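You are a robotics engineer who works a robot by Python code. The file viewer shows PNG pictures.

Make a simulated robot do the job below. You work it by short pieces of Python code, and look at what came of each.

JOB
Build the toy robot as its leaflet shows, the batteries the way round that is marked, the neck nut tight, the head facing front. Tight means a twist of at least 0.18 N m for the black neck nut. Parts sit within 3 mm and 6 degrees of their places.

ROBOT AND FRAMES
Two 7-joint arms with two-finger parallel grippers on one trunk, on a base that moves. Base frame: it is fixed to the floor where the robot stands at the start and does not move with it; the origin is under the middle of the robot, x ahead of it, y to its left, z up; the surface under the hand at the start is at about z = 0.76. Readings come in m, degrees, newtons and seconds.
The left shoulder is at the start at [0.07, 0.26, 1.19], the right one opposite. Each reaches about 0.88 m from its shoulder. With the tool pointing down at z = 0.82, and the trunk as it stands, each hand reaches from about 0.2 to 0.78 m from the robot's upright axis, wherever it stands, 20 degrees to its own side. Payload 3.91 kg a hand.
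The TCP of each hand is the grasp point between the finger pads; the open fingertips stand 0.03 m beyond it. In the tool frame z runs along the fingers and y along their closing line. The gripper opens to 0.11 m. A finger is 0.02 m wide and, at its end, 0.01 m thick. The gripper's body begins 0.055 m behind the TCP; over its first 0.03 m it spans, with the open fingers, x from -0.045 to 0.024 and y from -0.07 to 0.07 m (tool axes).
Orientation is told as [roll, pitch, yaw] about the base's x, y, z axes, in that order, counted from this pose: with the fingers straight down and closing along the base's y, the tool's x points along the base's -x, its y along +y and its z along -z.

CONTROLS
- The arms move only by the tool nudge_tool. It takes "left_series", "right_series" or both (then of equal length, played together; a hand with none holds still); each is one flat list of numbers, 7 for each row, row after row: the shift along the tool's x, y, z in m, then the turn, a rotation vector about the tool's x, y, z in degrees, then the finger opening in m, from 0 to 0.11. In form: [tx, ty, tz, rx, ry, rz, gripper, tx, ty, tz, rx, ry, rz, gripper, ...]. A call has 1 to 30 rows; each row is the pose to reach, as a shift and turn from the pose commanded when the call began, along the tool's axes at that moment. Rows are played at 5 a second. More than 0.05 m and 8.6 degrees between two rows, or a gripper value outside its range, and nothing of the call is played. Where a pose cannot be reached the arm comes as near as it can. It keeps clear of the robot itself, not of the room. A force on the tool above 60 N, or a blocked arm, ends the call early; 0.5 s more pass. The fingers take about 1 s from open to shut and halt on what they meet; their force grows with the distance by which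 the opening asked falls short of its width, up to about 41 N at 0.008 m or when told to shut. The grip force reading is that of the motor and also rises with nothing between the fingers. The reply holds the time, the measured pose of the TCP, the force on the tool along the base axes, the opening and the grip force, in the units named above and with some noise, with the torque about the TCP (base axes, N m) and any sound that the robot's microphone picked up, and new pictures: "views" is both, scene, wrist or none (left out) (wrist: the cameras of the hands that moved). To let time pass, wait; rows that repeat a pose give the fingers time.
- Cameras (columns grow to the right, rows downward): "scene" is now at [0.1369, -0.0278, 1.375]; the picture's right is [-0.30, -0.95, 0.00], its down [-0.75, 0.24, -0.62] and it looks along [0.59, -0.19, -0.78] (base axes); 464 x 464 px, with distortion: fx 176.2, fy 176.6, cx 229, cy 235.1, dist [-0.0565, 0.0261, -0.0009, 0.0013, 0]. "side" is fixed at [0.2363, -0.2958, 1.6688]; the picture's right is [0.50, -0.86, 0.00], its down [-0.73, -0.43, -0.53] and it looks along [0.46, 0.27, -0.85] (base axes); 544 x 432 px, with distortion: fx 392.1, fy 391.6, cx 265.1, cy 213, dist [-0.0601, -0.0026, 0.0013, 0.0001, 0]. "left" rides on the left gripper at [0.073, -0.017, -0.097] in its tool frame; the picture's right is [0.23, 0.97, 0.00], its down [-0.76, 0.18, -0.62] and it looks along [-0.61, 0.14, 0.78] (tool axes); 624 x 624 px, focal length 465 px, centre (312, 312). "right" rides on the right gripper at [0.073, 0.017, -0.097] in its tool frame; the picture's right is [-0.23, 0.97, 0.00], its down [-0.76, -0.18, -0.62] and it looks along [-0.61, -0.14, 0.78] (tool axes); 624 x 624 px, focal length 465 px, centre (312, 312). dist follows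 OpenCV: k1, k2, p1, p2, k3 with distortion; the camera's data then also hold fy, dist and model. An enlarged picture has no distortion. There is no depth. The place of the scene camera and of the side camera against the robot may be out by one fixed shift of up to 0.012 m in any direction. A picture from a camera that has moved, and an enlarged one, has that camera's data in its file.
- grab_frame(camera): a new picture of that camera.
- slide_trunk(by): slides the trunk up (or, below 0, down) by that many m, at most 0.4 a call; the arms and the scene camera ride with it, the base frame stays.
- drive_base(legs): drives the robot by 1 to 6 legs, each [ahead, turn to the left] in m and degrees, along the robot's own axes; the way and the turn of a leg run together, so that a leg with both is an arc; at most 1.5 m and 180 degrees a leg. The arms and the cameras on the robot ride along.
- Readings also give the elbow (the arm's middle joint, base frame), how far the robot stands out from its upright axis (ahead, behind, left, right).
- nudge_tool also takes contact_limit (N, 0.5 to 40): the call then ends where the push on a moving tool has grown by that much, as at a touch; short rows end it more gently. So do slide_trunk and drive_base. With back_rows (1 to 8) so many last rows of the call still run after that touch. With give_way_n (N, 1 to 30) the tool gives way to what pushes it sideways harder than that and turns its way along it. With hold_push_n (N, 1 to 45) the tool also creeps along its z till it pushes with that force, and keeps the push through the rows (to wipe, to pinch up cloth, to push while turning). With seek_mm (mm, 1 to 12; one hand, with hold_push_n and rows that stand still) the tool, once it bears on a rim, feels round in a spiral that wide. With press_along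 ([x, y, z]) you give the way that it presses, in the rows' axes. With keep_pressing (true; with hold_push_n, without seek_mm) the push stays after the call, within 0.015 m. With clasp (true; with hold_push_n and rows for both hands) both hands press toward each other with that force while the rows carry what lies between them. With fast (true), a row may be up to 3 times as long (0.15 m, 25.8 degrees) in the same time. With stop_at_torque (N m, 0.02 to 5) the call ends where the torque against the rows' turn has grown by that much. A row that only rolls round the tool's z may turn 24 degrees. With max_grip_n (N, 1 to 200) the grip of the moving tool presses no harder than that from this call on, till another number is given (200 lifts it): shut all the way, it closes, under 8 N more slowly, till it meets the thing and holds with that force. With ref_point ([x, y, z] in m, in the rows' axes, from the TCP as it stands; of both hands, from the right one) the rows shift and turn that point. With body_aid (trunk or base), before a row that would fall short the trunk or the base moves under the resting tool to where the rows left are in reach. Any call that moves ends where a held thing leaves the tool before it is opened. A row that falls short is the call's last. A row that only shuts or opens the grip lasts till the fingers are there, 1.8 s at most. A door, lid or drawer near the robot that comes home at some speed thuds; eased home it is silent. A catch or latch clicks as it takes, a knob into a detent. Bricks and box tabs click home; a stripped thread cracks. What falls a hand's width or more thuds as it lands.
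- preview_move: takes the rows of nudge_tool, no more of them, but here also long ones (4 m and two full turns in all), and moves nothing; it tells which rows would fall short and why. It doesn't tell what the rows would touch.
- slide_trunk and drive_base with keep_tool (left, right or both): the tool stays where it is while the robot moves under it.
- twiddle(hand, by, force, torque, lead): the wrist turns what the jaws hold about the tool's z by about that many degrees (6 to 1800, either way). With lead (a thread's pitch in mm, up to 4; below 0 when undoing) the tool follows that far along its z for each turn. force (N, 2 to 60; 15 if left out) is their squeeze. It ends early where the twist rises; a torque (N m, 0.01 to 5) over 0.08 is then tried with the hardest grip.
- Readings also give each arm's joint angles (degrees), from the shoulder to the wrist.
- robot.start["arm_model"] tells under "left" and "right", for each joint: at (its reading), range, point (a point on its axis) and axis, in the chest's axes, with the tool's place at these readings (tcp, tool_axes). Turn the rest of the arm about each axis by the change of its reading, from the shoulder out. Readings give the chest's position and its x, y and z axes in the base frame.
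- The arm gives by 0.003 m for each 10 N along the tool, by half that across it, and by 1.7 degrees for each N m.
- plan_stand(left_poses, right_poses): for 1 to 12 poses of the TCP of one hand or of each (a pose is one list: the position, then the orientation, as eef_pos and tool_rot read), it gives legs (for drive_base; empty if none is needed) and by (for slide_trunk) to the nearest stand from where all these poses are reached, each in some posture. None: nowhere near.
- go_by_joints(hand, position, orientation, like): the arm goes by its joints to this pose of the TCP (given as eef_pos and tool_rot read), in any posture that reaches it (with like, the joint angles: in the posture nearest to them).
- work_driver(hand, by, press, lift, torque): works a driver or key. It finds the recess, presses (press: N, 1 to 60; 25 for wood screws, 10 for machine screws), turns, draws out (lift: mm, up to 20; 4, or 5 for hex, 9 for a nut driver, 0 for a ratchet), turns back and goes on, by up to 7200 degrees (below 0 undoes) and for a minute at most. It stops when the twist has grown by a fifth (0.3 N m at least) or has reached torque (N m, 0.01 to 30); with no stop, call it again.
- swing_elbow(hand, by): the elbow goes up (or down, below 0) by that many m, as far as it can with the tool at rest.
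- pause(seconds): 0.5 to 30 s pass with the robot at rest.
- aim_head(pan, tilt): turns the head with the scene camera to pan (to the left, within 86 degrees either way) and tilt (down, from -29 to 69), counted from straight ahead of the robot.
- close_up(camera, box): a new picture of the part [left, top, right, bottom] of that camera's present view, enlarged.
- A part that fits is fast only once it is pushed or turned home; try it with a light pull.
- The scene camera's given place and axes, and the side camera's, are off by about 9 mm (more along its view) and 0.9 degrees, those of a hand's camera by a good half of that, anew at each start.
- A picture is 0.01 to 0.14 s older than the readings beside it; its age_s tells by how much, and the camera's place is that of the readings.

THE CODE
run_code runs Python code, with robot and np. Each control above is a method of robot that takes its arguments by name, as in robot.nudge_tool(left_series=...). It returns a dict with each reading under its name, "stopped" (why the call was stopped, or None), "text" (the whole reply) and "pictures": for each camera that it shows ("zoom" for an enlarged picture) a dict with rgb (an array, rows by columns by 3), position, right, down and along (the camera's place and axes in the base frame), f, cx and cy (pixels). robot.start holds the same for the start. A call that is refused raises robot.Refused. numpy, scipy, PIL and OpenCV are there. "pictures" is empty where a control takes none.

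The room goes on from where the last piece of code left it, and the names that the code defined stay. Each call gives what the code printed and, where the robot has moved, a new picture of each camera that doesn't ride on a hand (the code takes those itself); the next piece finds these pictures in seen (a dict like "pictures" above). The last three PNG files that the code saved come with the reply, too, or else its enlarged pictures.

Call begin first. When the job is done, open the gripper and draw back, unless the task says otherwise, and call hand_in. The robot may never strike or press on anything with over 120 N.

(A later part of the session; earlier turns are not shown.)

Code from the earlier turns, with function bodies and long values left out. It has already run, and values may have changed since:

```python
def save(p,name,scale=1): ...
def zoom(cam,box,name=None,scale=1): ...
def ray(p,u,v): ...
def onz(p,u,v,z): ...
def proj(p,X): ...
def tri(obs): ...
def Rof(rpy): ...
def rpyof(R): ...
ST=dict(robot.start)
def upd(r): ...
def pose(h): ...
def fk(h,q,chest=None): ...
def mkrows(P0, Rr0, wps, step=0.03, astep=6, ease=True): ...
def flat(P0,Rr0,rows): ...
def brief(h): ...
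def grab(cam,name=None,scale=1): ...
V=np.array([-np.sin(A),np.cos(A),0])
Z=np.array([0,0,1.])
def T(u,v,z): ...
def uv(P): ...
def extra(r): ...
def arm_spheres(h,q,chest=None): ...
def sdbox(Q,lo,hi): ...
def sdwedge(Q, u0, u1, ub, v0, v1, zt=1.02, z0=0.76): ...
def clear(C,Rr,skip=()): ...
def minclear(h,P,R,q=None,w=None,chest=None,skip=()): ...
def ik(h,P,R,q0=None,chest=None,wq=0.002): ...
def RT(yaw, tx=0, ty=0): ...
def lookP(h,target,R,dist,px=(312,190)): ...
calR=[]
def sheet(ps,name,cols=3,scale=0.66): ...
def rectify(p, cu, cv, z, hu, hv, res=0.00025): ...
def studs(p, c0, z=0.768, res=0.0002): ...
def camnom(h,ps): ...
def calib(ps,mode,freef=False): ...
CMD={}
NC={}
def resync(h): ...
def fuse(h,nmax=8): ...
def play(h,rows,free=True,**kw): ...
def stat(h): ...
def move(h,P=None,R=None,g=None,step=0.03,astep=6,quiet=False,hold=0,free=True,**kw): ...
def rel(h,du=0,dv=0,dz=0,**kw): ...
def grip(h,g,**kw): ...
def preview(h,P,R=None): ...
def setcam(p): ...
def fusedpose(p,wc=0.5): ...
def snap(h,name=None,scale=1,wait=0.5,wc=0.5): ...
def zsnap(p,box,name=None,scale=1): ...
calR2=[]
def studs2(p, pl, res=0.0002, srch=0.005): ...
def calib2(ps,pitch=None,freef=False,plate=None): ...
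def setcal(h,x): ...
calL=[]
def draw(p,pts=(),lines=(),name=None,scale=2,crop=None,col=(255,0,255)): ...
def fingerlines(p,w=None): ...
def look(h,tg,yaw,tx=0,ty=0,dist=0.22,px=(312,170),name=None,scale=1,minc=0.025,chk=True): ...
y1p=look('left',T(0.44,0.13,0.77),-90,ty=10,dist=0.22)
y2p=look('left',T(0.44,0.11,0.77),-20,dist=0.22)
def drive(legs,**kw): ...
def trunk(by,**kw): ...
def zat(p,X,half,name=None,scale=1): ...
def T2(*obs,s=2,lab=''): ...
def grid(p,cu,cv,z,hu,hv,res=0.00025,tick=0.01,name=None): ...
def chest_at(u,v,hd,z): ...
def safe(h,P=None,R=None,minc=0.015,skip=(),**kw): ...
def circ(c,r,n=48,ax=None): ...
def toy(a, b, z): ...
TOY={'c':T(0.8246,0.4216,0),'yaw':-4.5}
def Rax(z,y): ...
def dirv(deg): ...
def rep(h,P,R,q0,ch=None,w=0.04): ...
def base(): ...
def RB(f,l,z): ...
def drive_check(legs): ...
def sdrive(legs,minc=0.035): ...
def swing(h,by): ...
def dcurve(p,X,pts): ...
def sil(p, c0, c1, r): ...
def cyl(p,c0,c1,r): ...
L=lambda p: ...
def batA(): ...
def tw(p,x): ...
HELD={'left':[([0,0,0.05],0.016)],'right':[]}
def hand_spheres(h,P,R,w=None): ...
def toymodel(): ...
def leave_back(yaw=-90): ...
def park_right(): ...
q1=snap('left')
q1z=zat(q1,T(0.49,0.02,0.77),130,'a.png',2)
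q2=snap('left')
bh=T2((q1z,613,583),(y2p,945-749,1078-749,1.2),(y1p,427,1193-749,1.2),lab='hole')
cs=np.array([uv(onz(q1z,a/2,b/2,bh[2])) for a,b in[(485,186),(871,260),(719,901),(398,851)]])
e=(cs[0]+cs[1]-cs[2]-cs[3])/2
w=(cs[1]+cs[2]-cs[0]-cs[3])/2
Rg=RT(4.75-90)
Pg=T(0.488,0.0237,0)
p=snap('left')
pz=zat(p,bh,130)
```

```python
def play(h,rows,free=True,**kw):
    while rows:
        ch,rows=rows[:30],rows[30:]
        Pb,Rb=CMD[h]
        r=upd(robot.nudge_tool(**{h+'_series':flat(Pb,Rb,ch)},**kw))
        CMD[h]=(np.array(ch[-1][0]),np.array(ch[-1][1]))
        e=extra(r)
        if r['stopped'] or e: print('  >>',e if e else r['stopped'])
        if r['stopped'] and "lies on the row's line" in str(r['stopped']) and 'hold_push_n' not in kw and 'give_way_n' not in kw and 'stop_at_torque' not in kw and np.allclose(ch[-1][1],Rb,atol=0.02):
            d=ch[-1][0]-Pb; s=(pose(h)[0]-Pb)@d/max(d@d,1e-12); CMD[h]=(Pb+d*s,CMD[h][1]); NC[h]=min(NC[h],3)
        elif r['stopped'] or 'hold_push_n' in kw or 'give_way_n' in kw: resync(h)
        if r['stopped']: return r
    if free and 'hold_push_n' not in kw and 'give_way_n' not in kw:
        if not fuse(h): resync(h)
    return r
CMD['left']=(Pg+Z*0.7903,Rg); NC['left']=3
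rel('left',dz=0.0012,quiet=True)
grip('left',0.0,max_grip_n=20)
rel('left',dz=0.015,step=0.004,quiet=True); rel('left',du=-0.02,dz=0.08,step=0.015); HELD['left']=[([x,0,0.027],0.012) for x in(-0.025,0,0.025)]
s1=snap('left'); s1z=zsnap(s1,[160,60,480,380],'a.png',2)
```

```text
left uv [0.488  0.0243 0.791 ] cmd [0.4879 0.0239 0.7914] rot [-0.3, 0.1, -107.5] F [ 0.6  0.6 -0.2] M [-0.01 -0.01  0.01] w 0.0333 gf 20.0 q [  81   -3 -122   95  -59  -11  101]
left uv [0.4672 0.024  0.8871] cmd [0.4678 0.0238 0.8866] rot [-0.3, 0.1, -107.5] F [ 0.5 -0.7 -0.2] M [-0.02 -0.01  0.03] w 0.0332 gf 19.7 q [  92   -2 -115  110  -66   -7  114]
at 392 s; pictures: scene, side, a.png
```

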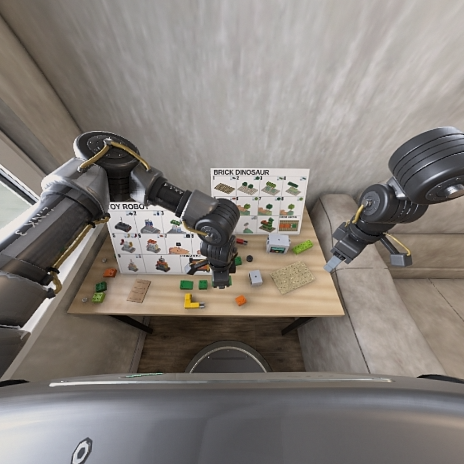

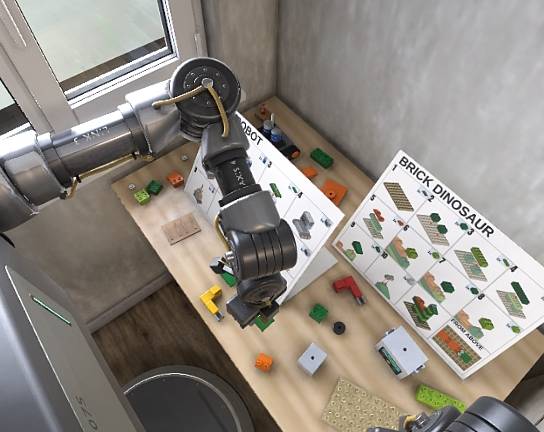

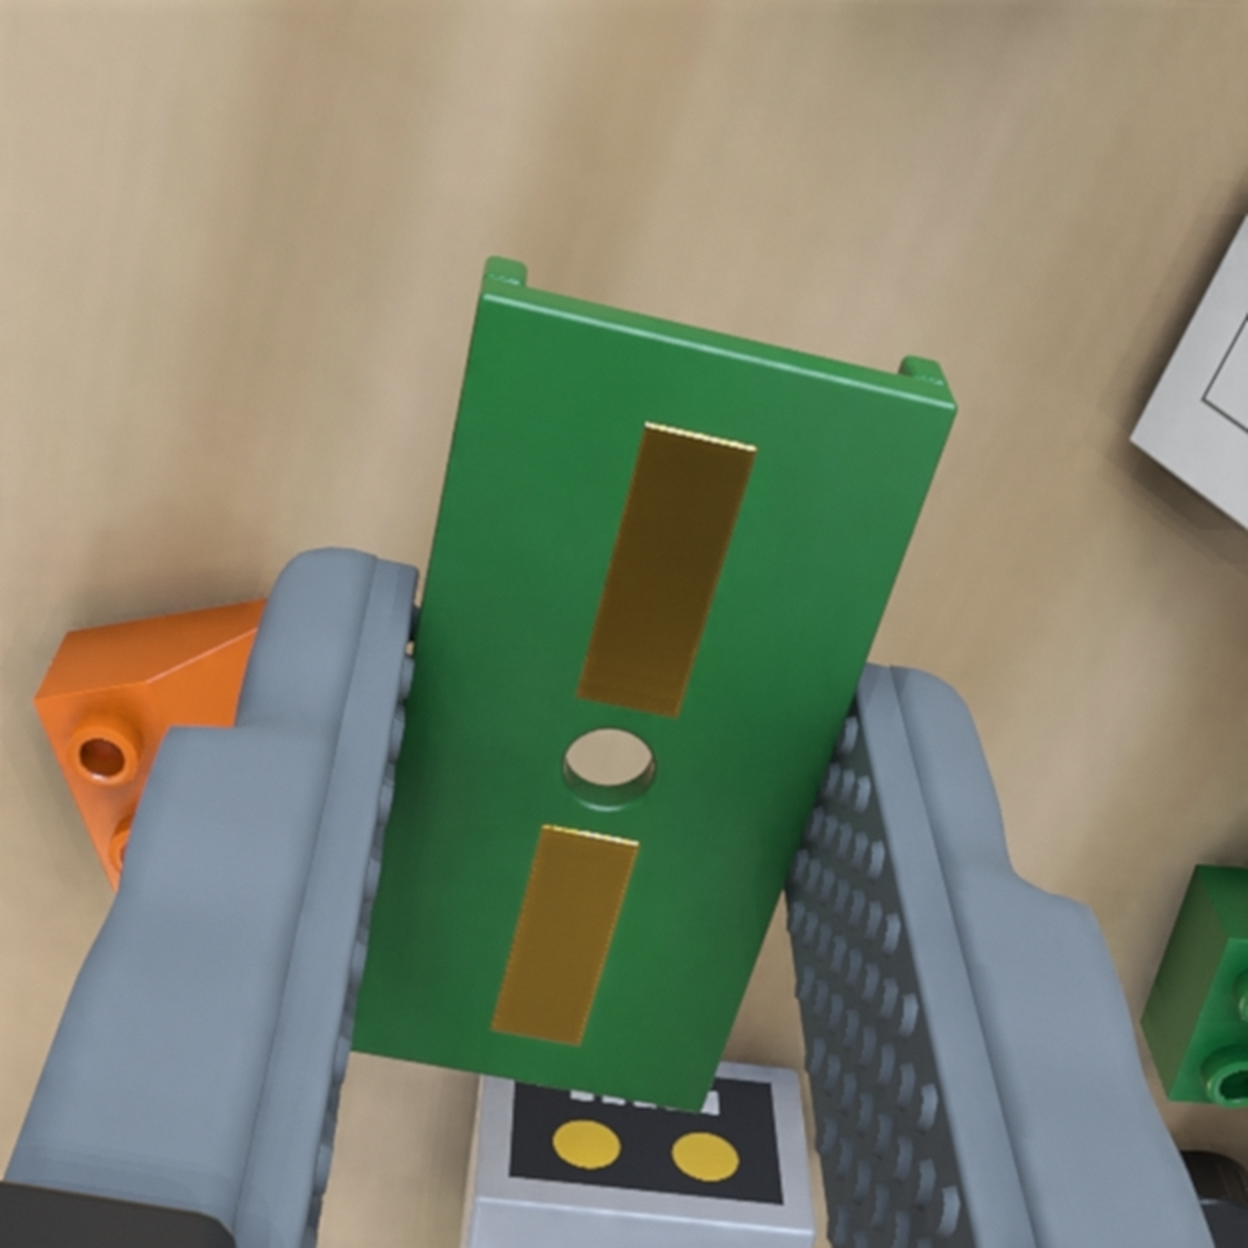

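```python
def intool(p,u,v,z,s=2):
    o,d=ray(p,u/s,v/s); o=p['Rf'].T@(o-p['Pf']); d=p['Rf'].T@d; return o+d*(z-o[2])/d[2]
for zz in(0.021,0.022):
    c=np.array([intool(s1z,a,b,zz) for a,b in[(483,296),(957,407),(700,1113),(351,1050)]]); print(c*1000,c.mean(0)*1000,intool(s1z,609,769,zz)*1000)
def to_back(yaw,z=1.14,tgt=None):
    safe('left',RB(0.43,0.13,1.09),RT(-100),step=0.02,astep=5,quiet=True)
    trunk(1.325-ST['chest position'][2])
    sdrive([[0.278-base()[0],0]])
    upd(robot.aim_head(pan=25,tilt=50))
    if yaw<-180: safe('left',T(0.83,0.36,z),RT(-150),step=0.02,astep=5,quiet=True)
    safe('left',T(0.826,0.40,z),RT(yaw),step=0.02,astep=5,quiet=True)
to_back(TOY['yaw']-90)
Ri=RT(TOY['yaw']-90)
safe('left',toy(0,0,0.945),Ri,step=0.02)
s2=snap('left'); s2z=zsnap(s2,[160,60,480,380]); draw(s2z,lines=toymodel()[4:],name='a.png',scale=2);
```

```text
[[ 33.5715 -16.6802  21.    ]
 [ 33.6281  16.2284  21.    ]
 [-33.6897  16.3877  21.    ]
 [-33.4767 -15.613   21.    ]] [ 0.0083  0.0807 21.    ] [ 0.0482 -0.1677 21.    ]
[[ 33.2406 -16.6686  22.    ]
 [ 33.2978  16.5117  22.    ]
 [-34.5759  16.6724  22.    ]
 [-34.3612 -15.5926  22.    ]] [-0.5997  0.2307 22.    ] [-0.5594 -0.0197 22.    ]
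None  [0.0777, -0.0321, 1.3259] [-0.836, 0.104]
{'lefthand': (0.096, 'toyleaf'), 'leftarm': (0.206, 'wall'), 'righthand': (0.212, 'dinoleaf'), 'rightarm': (0.274, 'back')} -> 0.278 0.0 0.9
None  base uv [0.2787 0.0019] head 0.8000000000000007
left uv [0.825  0.4212 0.9455] cmd [0.8247 0.4215 0.9452] rot [0.1, -0.1, -116.3] F [-0.3 -0.4 -0.4] M [-0.02 -0.01  0.  ] w 0.0332 gf 19.9 q [  92   44 -123   82  -59    6   34]
   planned clearance (0.037, 'hand toyleaf') now hand toyleaf 0.037 arm wall 0.108
at 407 s; pictures: scene, side, a.png
```

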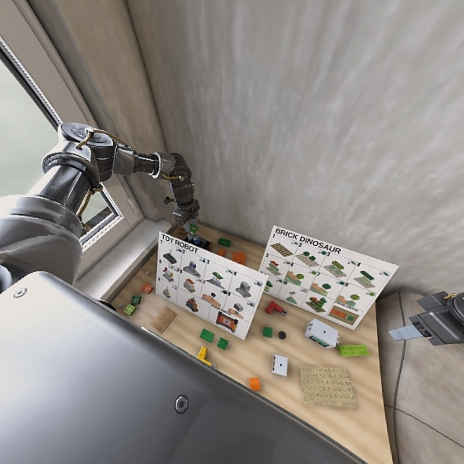

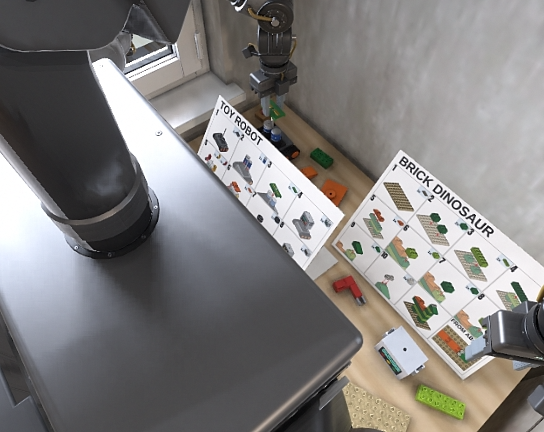

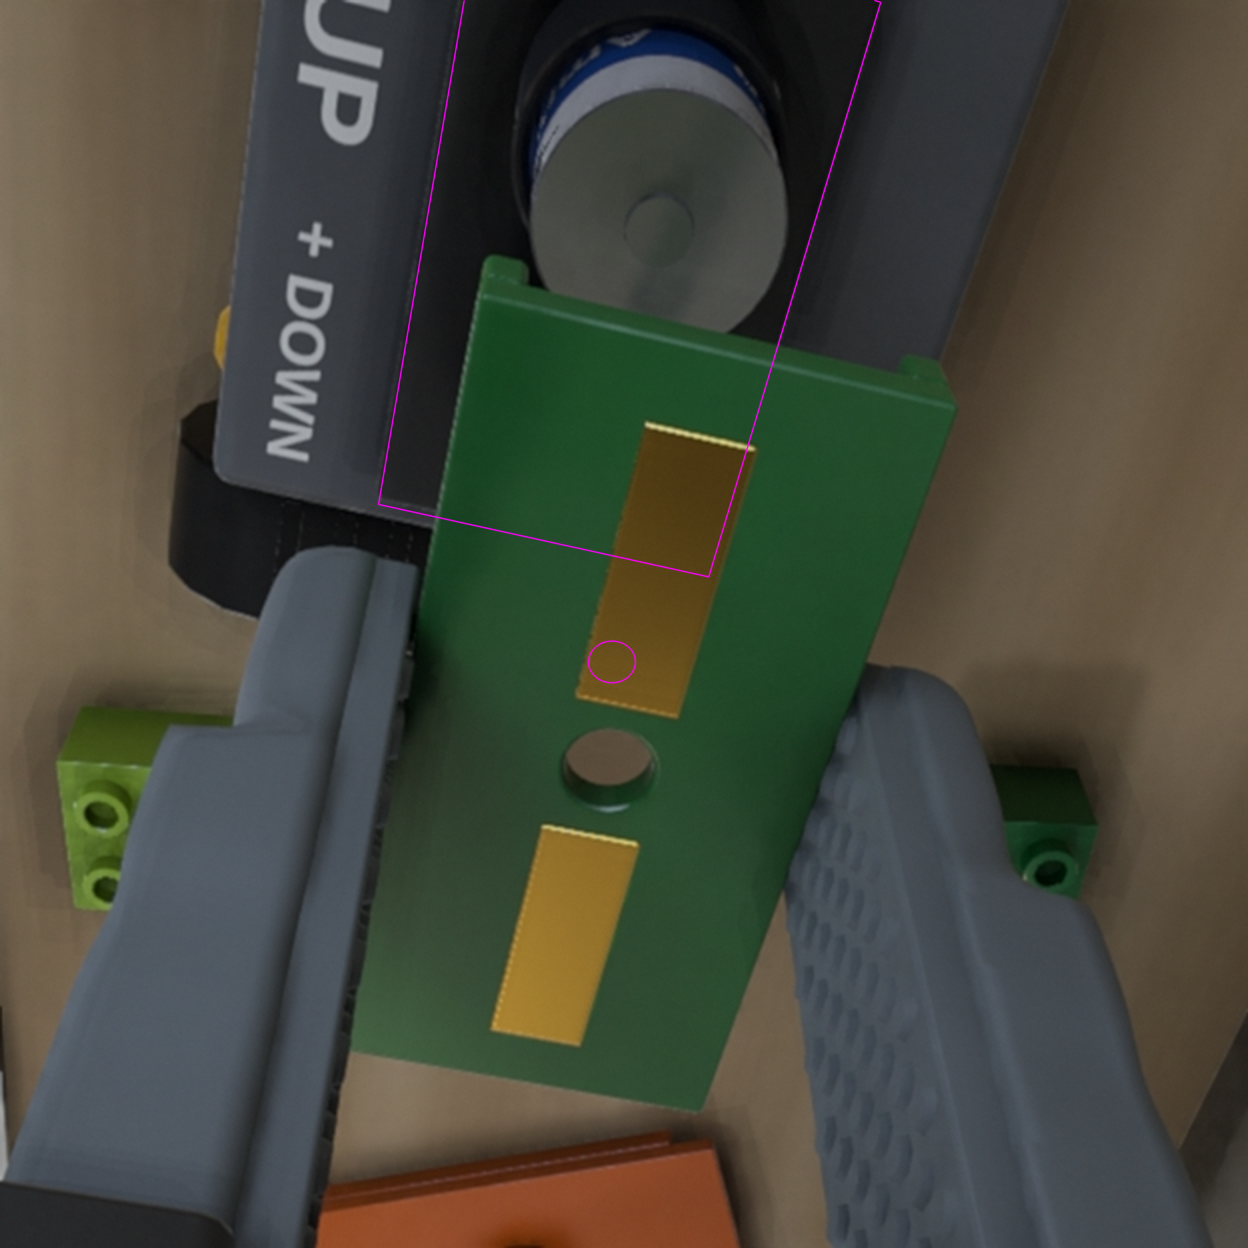

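```python
off=np.array([-0.0003,-0.0001,0])
move('left',toy(0,0,0.9345)-Ri@off,Ri,step=0.003,quiet=True)
s3=snap('left'); s3z=zat(s3,toy(0,0,0.91),50); print(uv(s3['Pf']+s3['Rf']@off)-uv(toy(0,0,0)))
a=draw(s3z,lines=toymodel()[5:],scale=1)
r=rel('left',dz=-0.014,step=0.001,contact_limit=3)
s4=snap('left'); s4z=zat(s4,toy(0,0,0.90),50); sheet([a,s4z],'a.png',2,1)
```

```text
[-0.0006 -0.0006  0.9341]
left uv [0.8242 0.421  0.9205] cmd [0.8244 0.4216 0.9203] rot [0.1, -0.2, -116.3] F [-0.5 -0.2  0.1] M [0.02 0.04 0.01] w 0.0332 gf 19.8 q [  89   42 -123   79  -57    6   33]
at 412 s; pictures: scene, side, a.png
```

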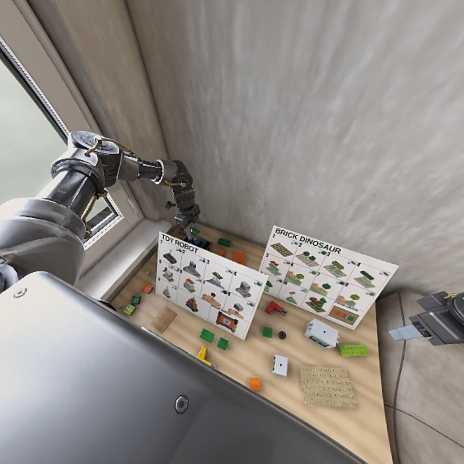

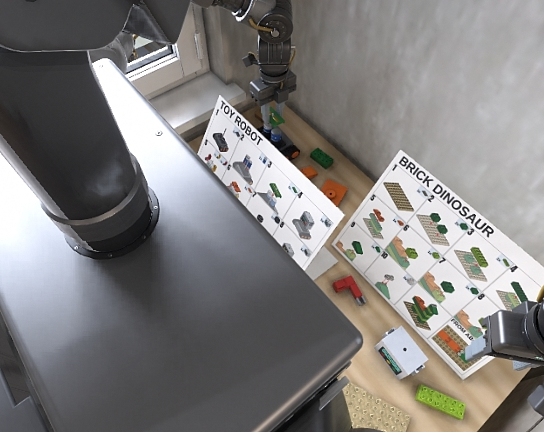

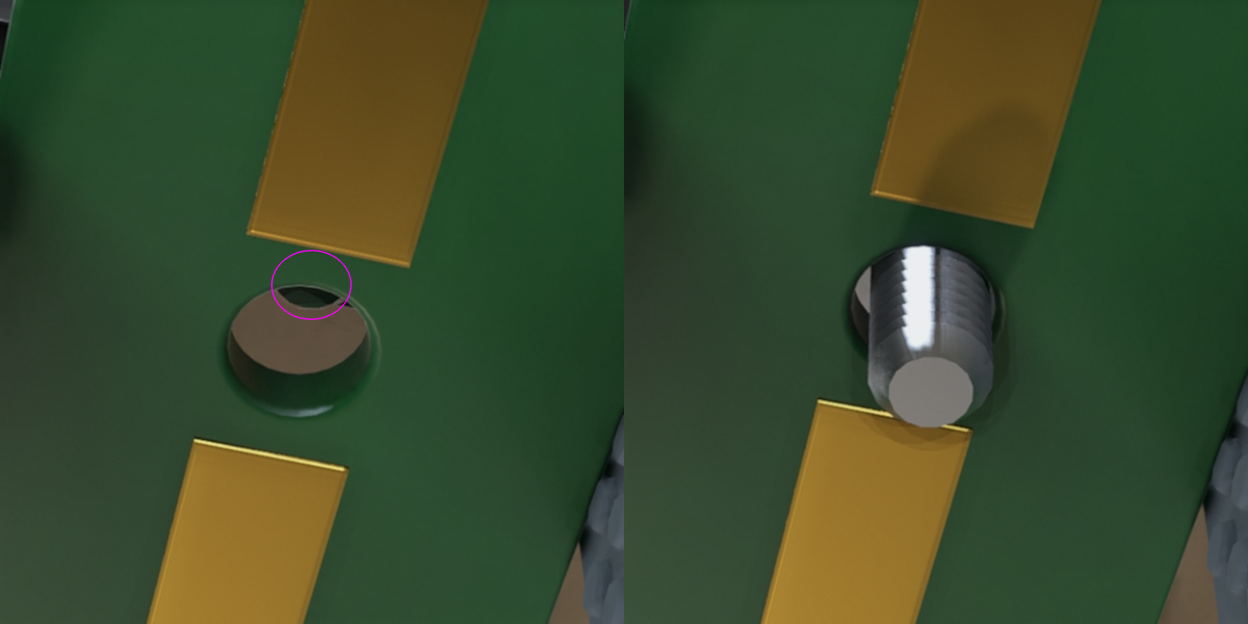

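```python
rel('left',du=0.0002,dv=0.0002,quiet=True)
r=rel('left',dz=-0.028,step=0.003,contact_limit=3)
if not r['stopped']: r=rel('left',dz=-0.017,step=0.0012,contact_limit=4)
s5=snap('left'); s5z=zsnap(s5,[160,60,480,380],'a.png',1.5)
```

```text
left uv [0.8243 0.4223 0.8921] cmd [0.8245 0.4217 0.8923] rot [0.0, 0.0, -116.3] F [-0.4  0.8 -0.4] M [ 0.04  0.01 -0.01] w 0.0332 gf 19.4 q [  86   41 -123   76  -54    5   32]
  >> stopped in row 13 (left hand): the force on the tool changed by as much as was asked; the commanded pose now lies on the row's line, as far along as the tool got
left uv [0.8251 0.4226 0.8806] cmd [0.8245 0.4217 0.8806] rot [0.1, -0.1, -116.3] F [-0.6  1.2  0.1] M [ 0.04 -0.02  0.01] w 0.0332 gf 18.7 q [  84   41 -123   74  -54    5   32]
at 418 s; pictures: scene, side, a.png
```

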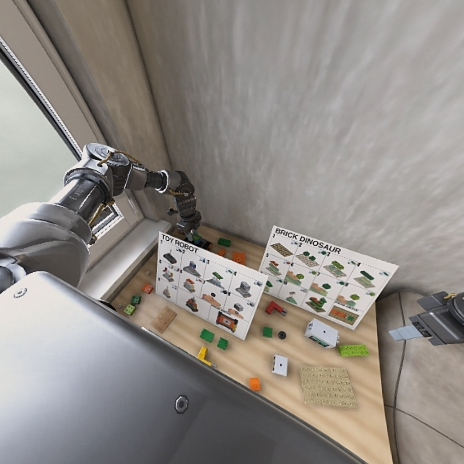

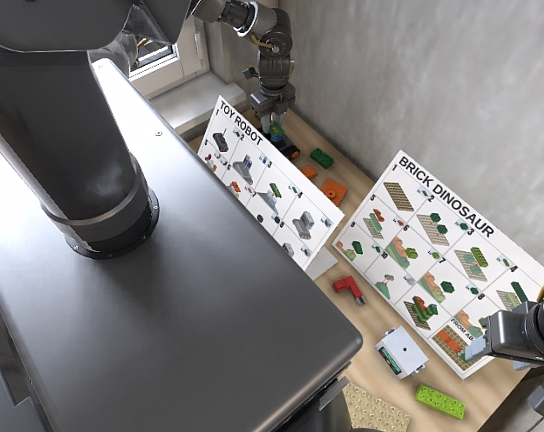

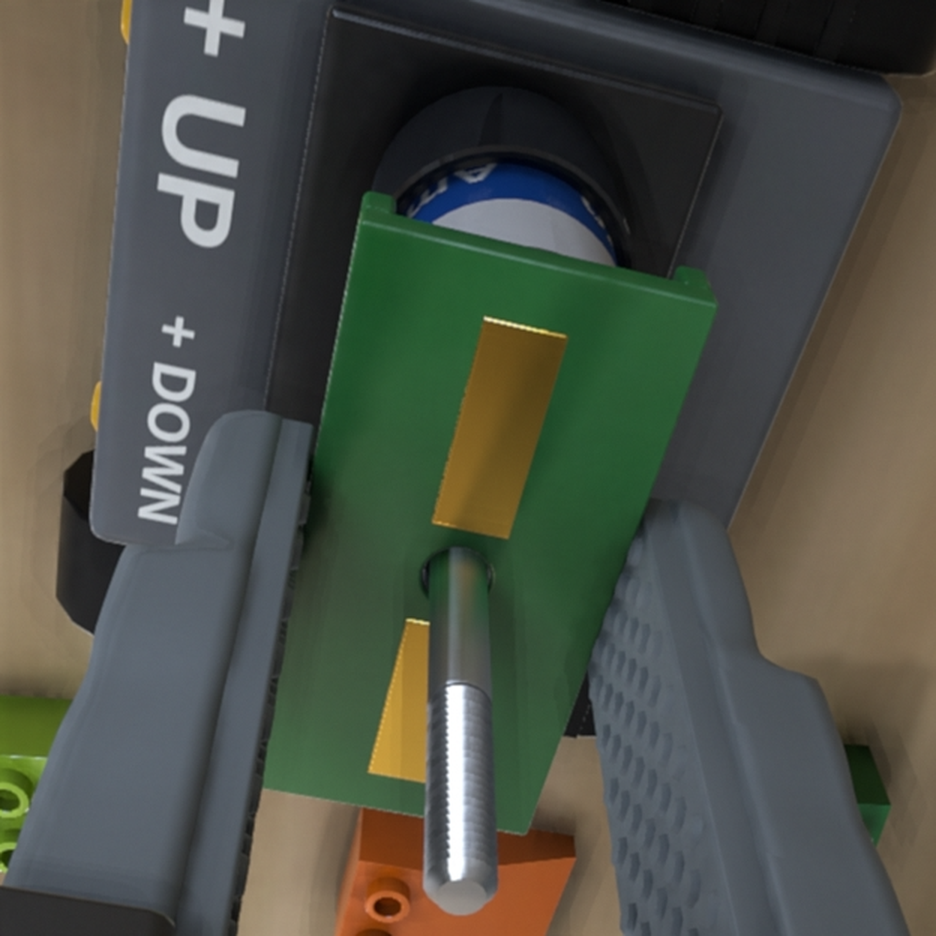

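```python
grip('left',0.05); HELD['left']=[]
rel('left',dz=0.075,step=0.012,quiet=True)
def boardmodel(): return [[toy(a*0.0166,b*0.0337,0.859) for a,b in[(1,1),(1,-1),(-1,-1),(-1,1),(1,1)]]]
s6=snap('left'); s6z=zat(s6,toy(0,0,0.85),130); draw(s6z,lines=toymodel()[4:]+boardmodel(),name='a.png',scale=1.5)
leave_back()
sdrive([[-0.12,0]])
zoom('side',[240,100,320,170],'b.png',1.5);
```

```text
left uv [0.8244 0.4219 0.8811] cmd [0.8245 0.4217 0.8806] rot [0.1, -0.1, -116.4] F [ 0.1  0.2 -0.3] M [ 0.01 -0.01  0.01] w 0.0499 gf 0.1 q [  84   41 -123   75  -54    5   32]
{'lefthand': (0.086, 'toyleaf'), 'leftarm': (0.187, 'wall'), 'righthand': (0.229, 'dinoleaf'), 'rightarm': (0.294, 'back')} -> 0.159 0.0 0.8
None  base uv [0.1587 0.0016] head 0.3999999999999986
at 427 s; pictures: scene, side, a.png, b.png
```

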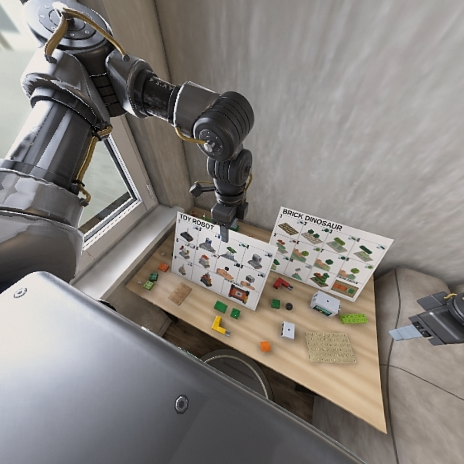

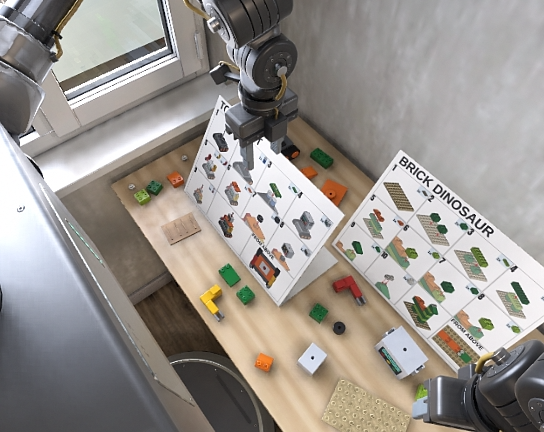

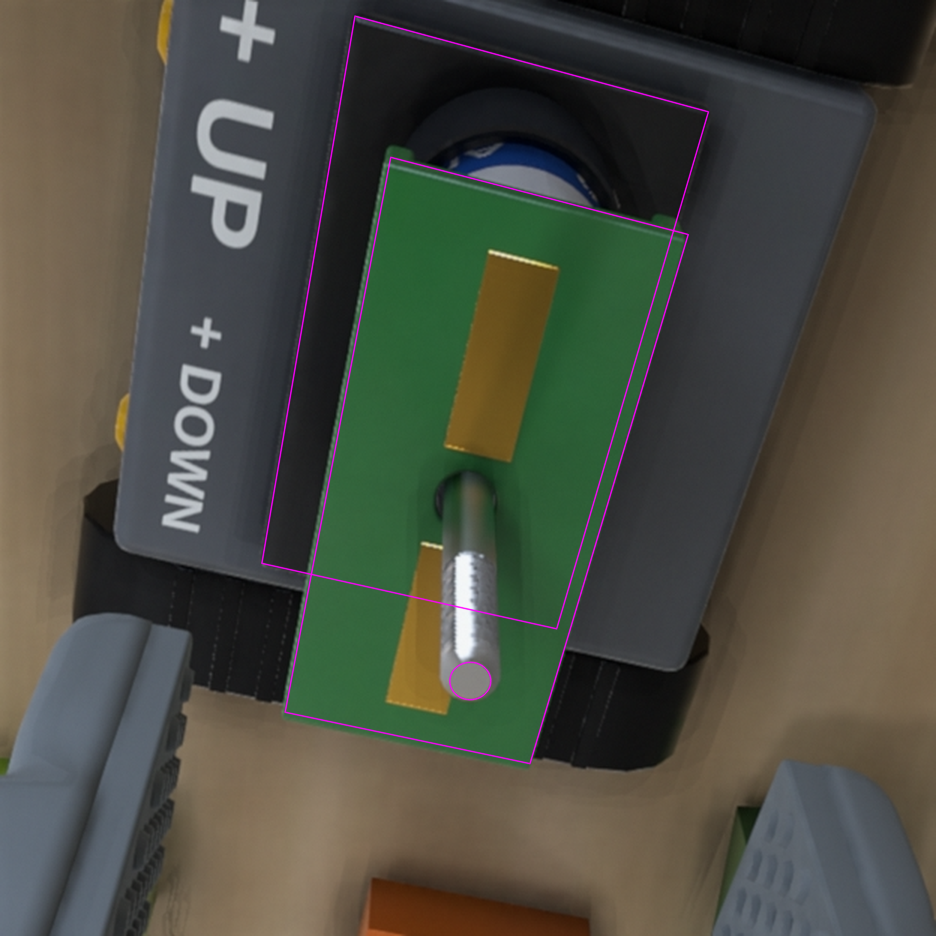

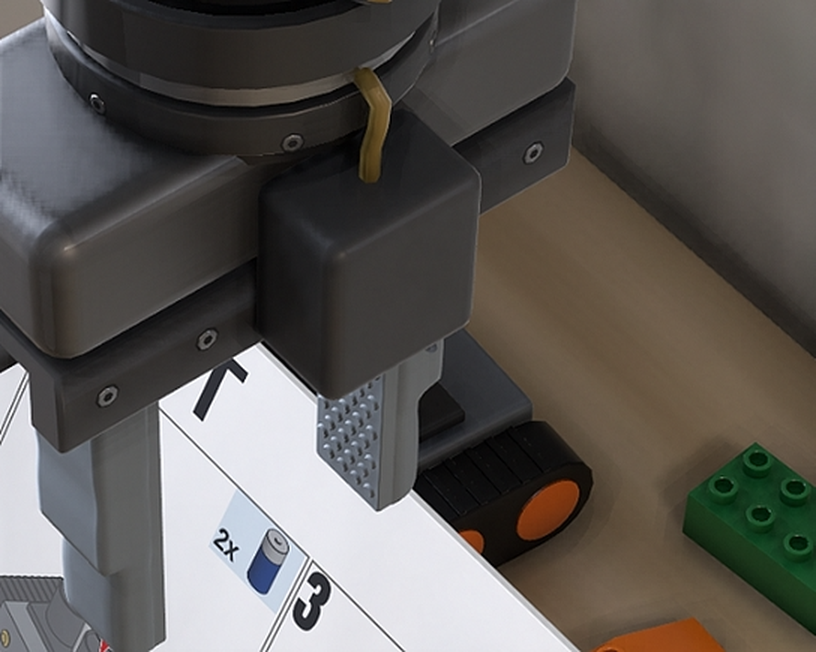

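```python
sdrive([[0,-32]])
trunk(-0.04)
upd(robot.aim_head(pan=5,tilt=52))
tc=T2((calR[5],(1025-998)/0.8,(588-499)/0.8,1),(calR[0],141/0.8,274/0.8,1),(calR2[5],(499-374)/0.6,(572-374)/0.6,1),(calL[0],817/2,100+482/2,1),lab='torso hole')
safe('left',T(0.62,-0.15,1.03),RT(-90),g=0.09,quiet=True)
safe('left',T(0.675,-0.14,0.93),RT(-90),quiet=True); t1=snap('left'); t1z=zat(t1,tc-Z*0.015+V*0.02,150,'a.png',2)
safe('left',T(0.66,-0.20,0.99),RT(-180),quiet=True)
safe('left',T(0.675,-0.28,0.93),RT(-270),quiet=True); t2=snap('left'); t2z=zat(t2,tc-Z*0.015-V*0.02,150,'b.png',2)
```

```text
{'lefthand': (0.098, 'toyleaf'), 'leftarm': (0.214, 'back'), 'righthand': (0.308, 'table'), 'rightarm': (0.413, 'back')} -> 0.159 0.002 -31.6
None  base uv [0.158 0.004] head -31.5
None  [0.1493, -0.0584, 1.2888] [-0.8, 0.14]
torso hole [ 0.6679 -0.2167  0.8271] [0.4 0.4 0.3 0.3]
at 443 s; pictures: scene, side, a.png, b.png
```

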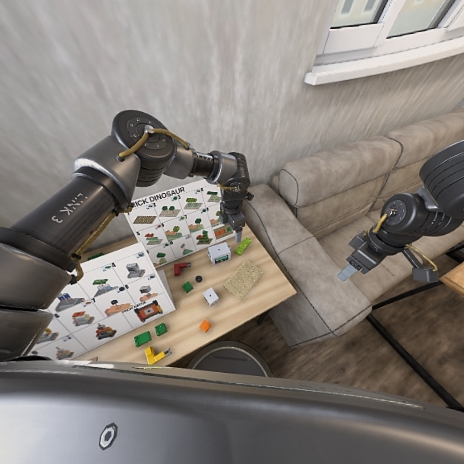

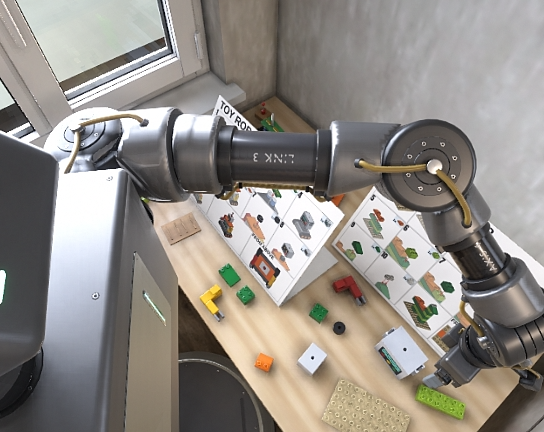

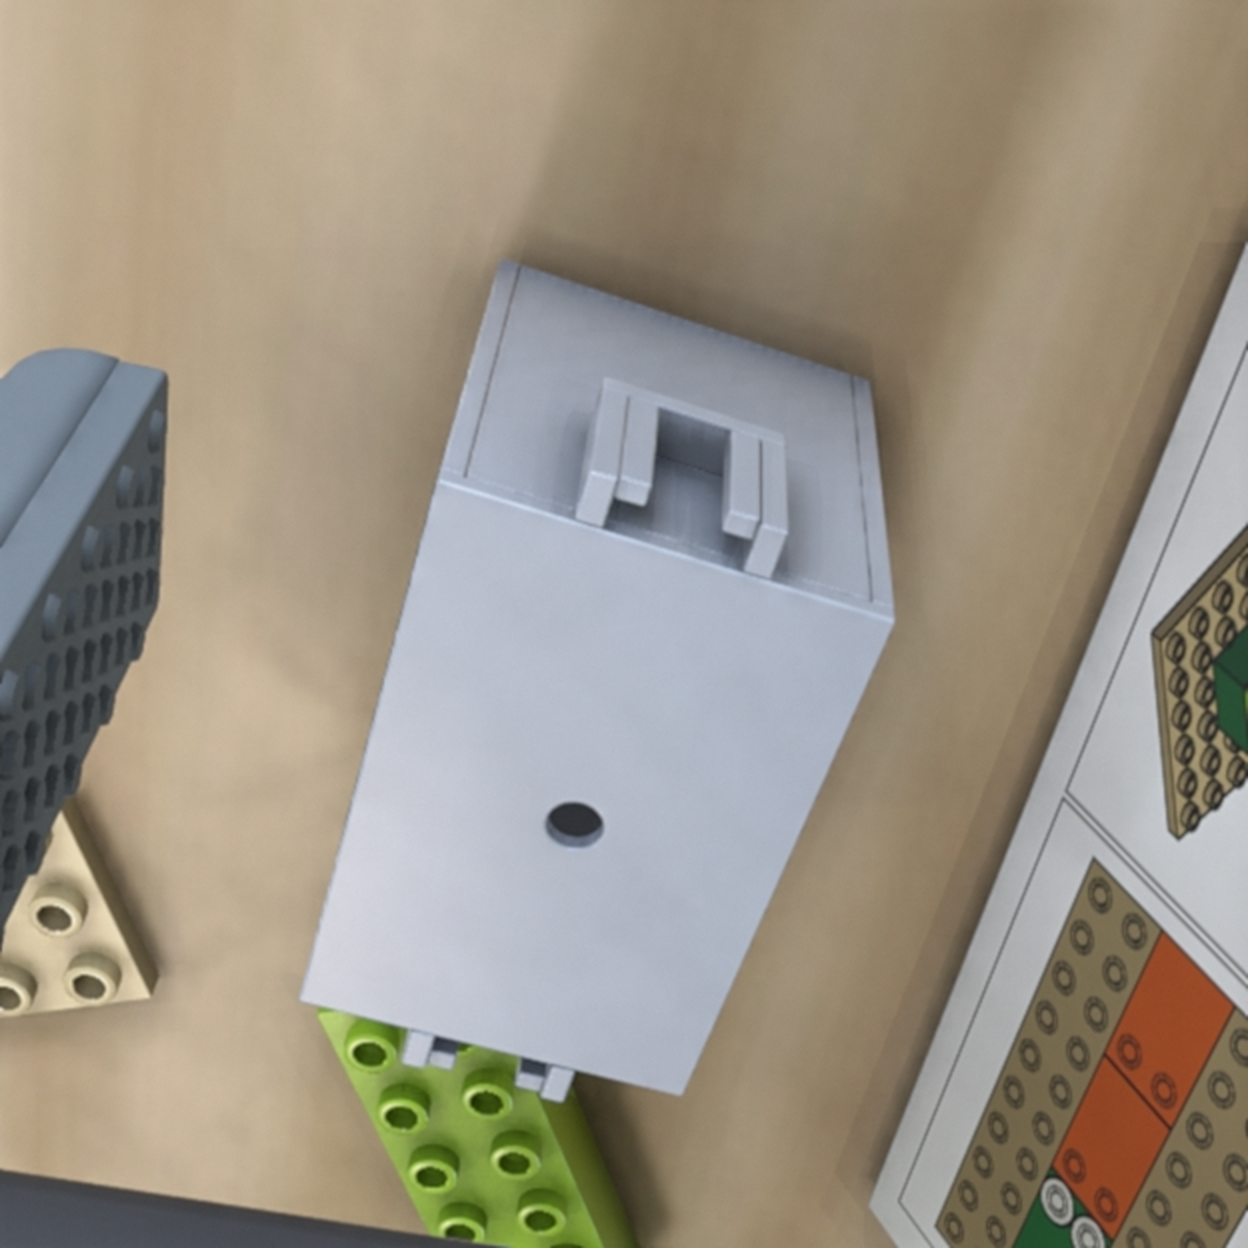

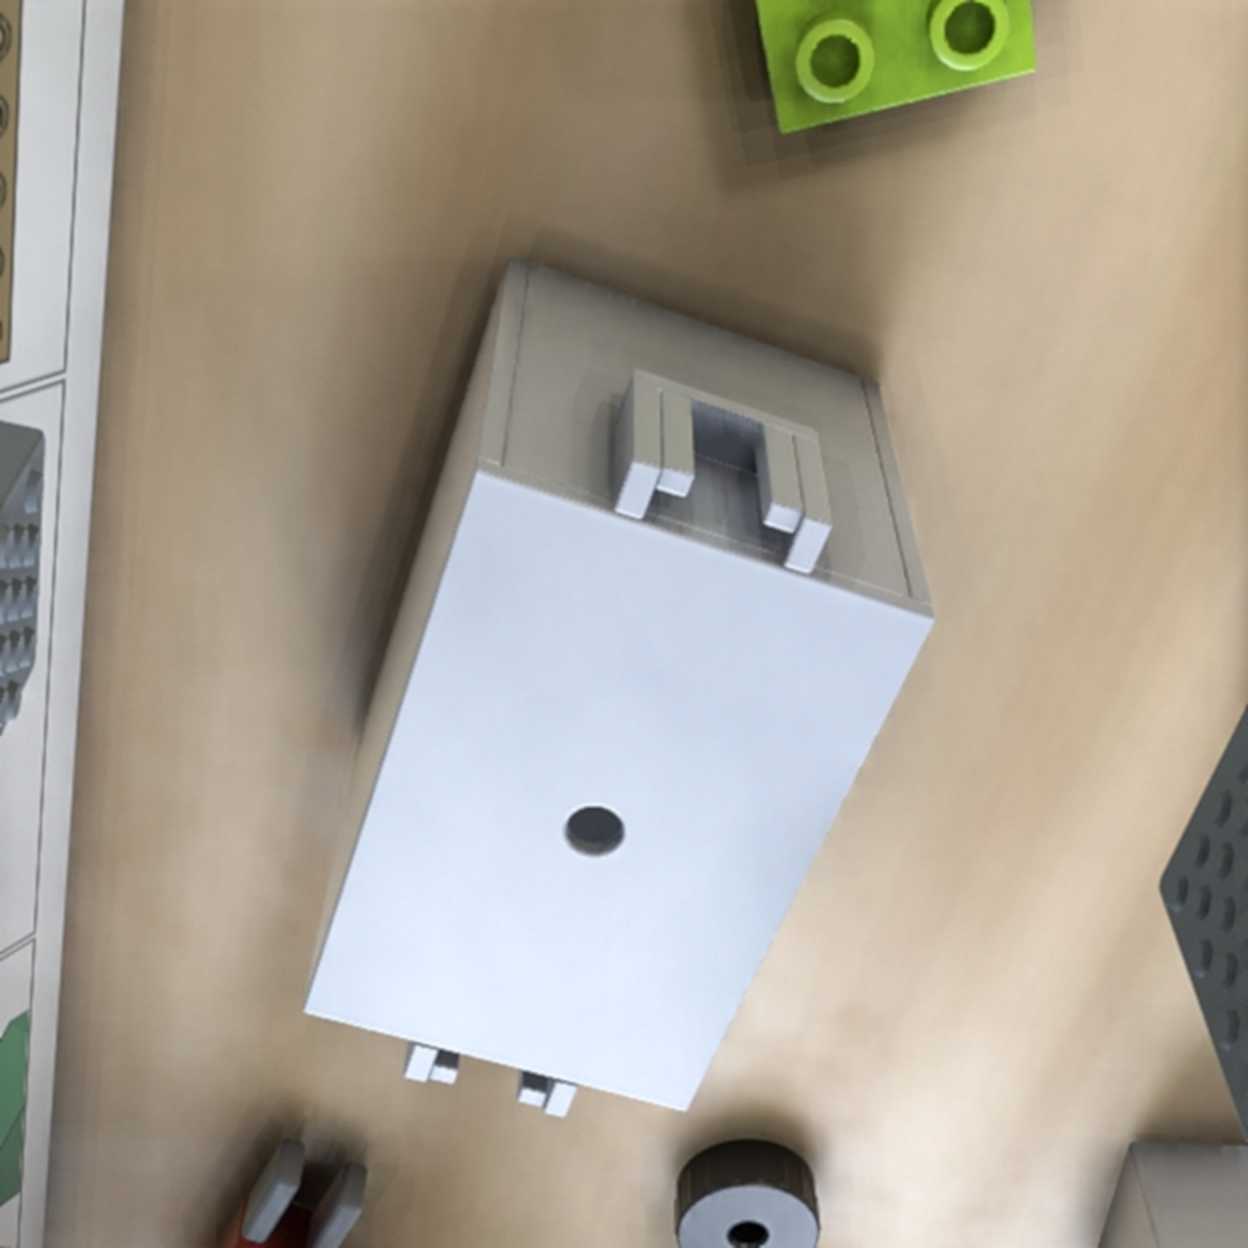

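```python
th=T2((t1z,575,825),(t2z,594,830),lab='hole')
A1=T2((t1z,439,483),(t2z,687,1110),lab='front +v');A2=T2((t1z,893,621),(t2z,304,1012),lab='back +v');A3=T2((t1z,683,1095),(t2z,477,470),lab='back -v');A4=T2((t1z,300,1000),(t2z,933,619),lab='front -v')
e=uv(A1+A2-A3-A4)/2; w=uv(A2+A3-A1-A4)/2; print(np.linalg.norm(e),np.degrees(np.arctan2(e[1],e[0]))-90,np.linalg.norm(w),np.degrees(np.arctan2(w[1],w[0])),uv(A1+A2+A3+A4)/4)
TYAW=(np.degrees(np.arctan2(e[1],e[0]))-90)*0.7+0.3*np.degrees(np.arctan2(w[1],w[0]))
def tors(X): d=X-th; return np.array([d@dirv(TYAW),d@dirv(TYAW+90),d[2]])*1000
for lab,a,b in[('+v rail outer front',(588,472),(566,1115)),('+v rail front inner',(617,478),(545,1111)),('+v rail back outer',(788,533),(404,1077)),('+v rail back inner',(759,524),(428,1081)),('+v lip front',(650,487),(517,1101)),('+v lip back',(727,511),(453,1083)),('-v rail back outer',(562,1100),(633,461)),('-v rail front outer',(402,1062),(832,526)),('-v lip back',(515,1086),(694,476)),('-v lip front',(452,1066),(772,504))]:
    X,e_=tri([(t1z,a[0]/2,a[1]/2),(t2z,b[0]/2,b[1]/2)]); print(lab,tors(X).round(1),np.round(np.array(e_)*1000,1))
def onplane(p,u,v,P0,n,s=2):
    o,d=ray(p,u/s,v/s); return o+d*((P0-o)@n)/(d@n)
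nn=dirv(TYAW+90)
for a in[(503,261),(870,380),(657,407),(731,429)]: print(a,tors(onplane(t1z,*a,th+nn*0.0415,nn)).round(1),tors(onplane(t1z,*a,th+nn*0.049,nn)).round(1))
for a in[(604,526),(746,569),(613,497),(645,505),(722,529),(752,538)]: print(a,tors(onz(t1z,a[0]/2,a[1]/2,th[2]-0.002)).round(1))
print(np.linalg.norm(onz(t1z,546/2,825/2,th[2])-onz(t1z,604/2,825/2,th[2])))
```

```text
hole [ 0.6667 -0.2169  0.8297] [0.4 0.4]
front +v [ 0.6435 -0.1729  0.8298] [0.3 0.3]
back +v [ 0.6984 -0.1786  0.8297] [0.4 0.4]
back -v [ 0.6899 -0.2612  0.8298] [0.2 0.2]
front -v [ 0.6347 -0.2552  0.8299] [0.5 0.5]
0.08291950183983755 -6.002081385505761 0.05535029377160953 -6.066931627790596 [ 0.6666 -0.217   0.8298]
+v rail outer front [-12.   48.1  -0.1] [0.4 0.4]
+v rail front inner [-8.8 48.4 -0.2] [0.3 0.3]
+v rail back outer [11.8 48.4  0.2] [0.3 0.3]
+v rail back inner [ 8.3 48.3 -0.1] [0.4 0.4]
+v lip front [-4.8 48.4 -0.7] [0.5 0.5]
+v lip back [ 4.6 48.2 -1. ] [0.5 0.5]
-v rail back outer [ 11.6 -48.3   0.1] [0.4 0.4]
-v rail front outer [-11.9 -48.4   0.2] [0.4 0.4]
-v lip back [  4.6 -48.5  -0.7] [0.4 0.4]
-v lip front [ -4.9 -48.1  -1.1] [0.4 0.4]
(503, 261) [-27.9  41.5 -67.8] [-27.8  49.  -48.9]
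(870, 380) [ 27.4  41.5 -68.9] [ 23.6  49.  -49.9]
(657, 407) [ -3.9  41.5 -37. ] [ -5.5  49.  -20.3]
(731, 429) [  6.3  41.5 -37.6] [  4.   49.  -20.8]
(604, 526) [-8.6 41.1 -2. ]
(746, 569) [ 8.7 41.2 -2. ]
(613, 497) [-8.7 45.  -2. ]
(645, 505) [-4.9 45.3 -2. ]
(722, 529) [ 4.4 45.3 -2. ]
(752, 538) [ 8.1 45.3 -2. ]
0.007471154182993001
at 443 s; pictures: none, as the robot has not moved
```

```python
safe('left',T(0.66,-0.22,0.99),RT(-180),quiet=True)
Rg=RT(TYAW-90); Pg=T(0.6667,-0.2169,0.835)
safe('left',Pg+Z*0.10,Rg,g=0.068,quiet=True)
safe('left',Pg+Z*0.035,Rg,step=0.015,quiet=True)
r=move('left',Pg,step=0.006,contact_limit=5); assert not r['stopped']
grip('left',0.0,max_grip_n=25); assert 0.052<ST['left_grip_width']<0.057
rel('left',dz=0.015,step=0.004,quiet=True); rel('left',du=-0.04,dz=0.10,step=0.015)
HELD['left']=[([x,y,z],0.012) for x in(-0.037,0.037) for y in(-0.018,0.018) for z in(0.02,0.064)]
t3=snap('left'); t3z=zsnap(t3,[110,60,530,480],'a.png',2)
```

```text
left uv [ 0.6671 -0.2177  0.8353] cmd [ 0.6668 -0.217   0.835 ] rot [-0.2, 0.2, -118.1] F [ 0.  -0.1  0.8] M [ 0.01 -0.04  0.04] w 0.0677 gf 0.0 q [  82    4 -116   72  -63    0   95]
left uv [ 0.6659 -0.2177  0.8353] cmd [ 0.6668 -0.217   0.835 ] rot [0.3, 0.1, -118.1] F [ 0.4 -0.7  1.2] M [ 0.06  0.04 -0.02] w 0.0554 gf 23.8 q [  82    4 -116   72  -63    0   95]
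left uv [ 0.6261 -0.2161  0.9507] cmd [ 0.6268 -0.2168  0.9501] rot [-0.1, 0.1, -118.1] F [ 0.  -0.9 -1.4] M [0.01 0.   0.  ] w 0.0554 gf 23.6 q [  96    6 -112   91  -69    5  111]
at 458 s; pictures: scene, side, a.png
```

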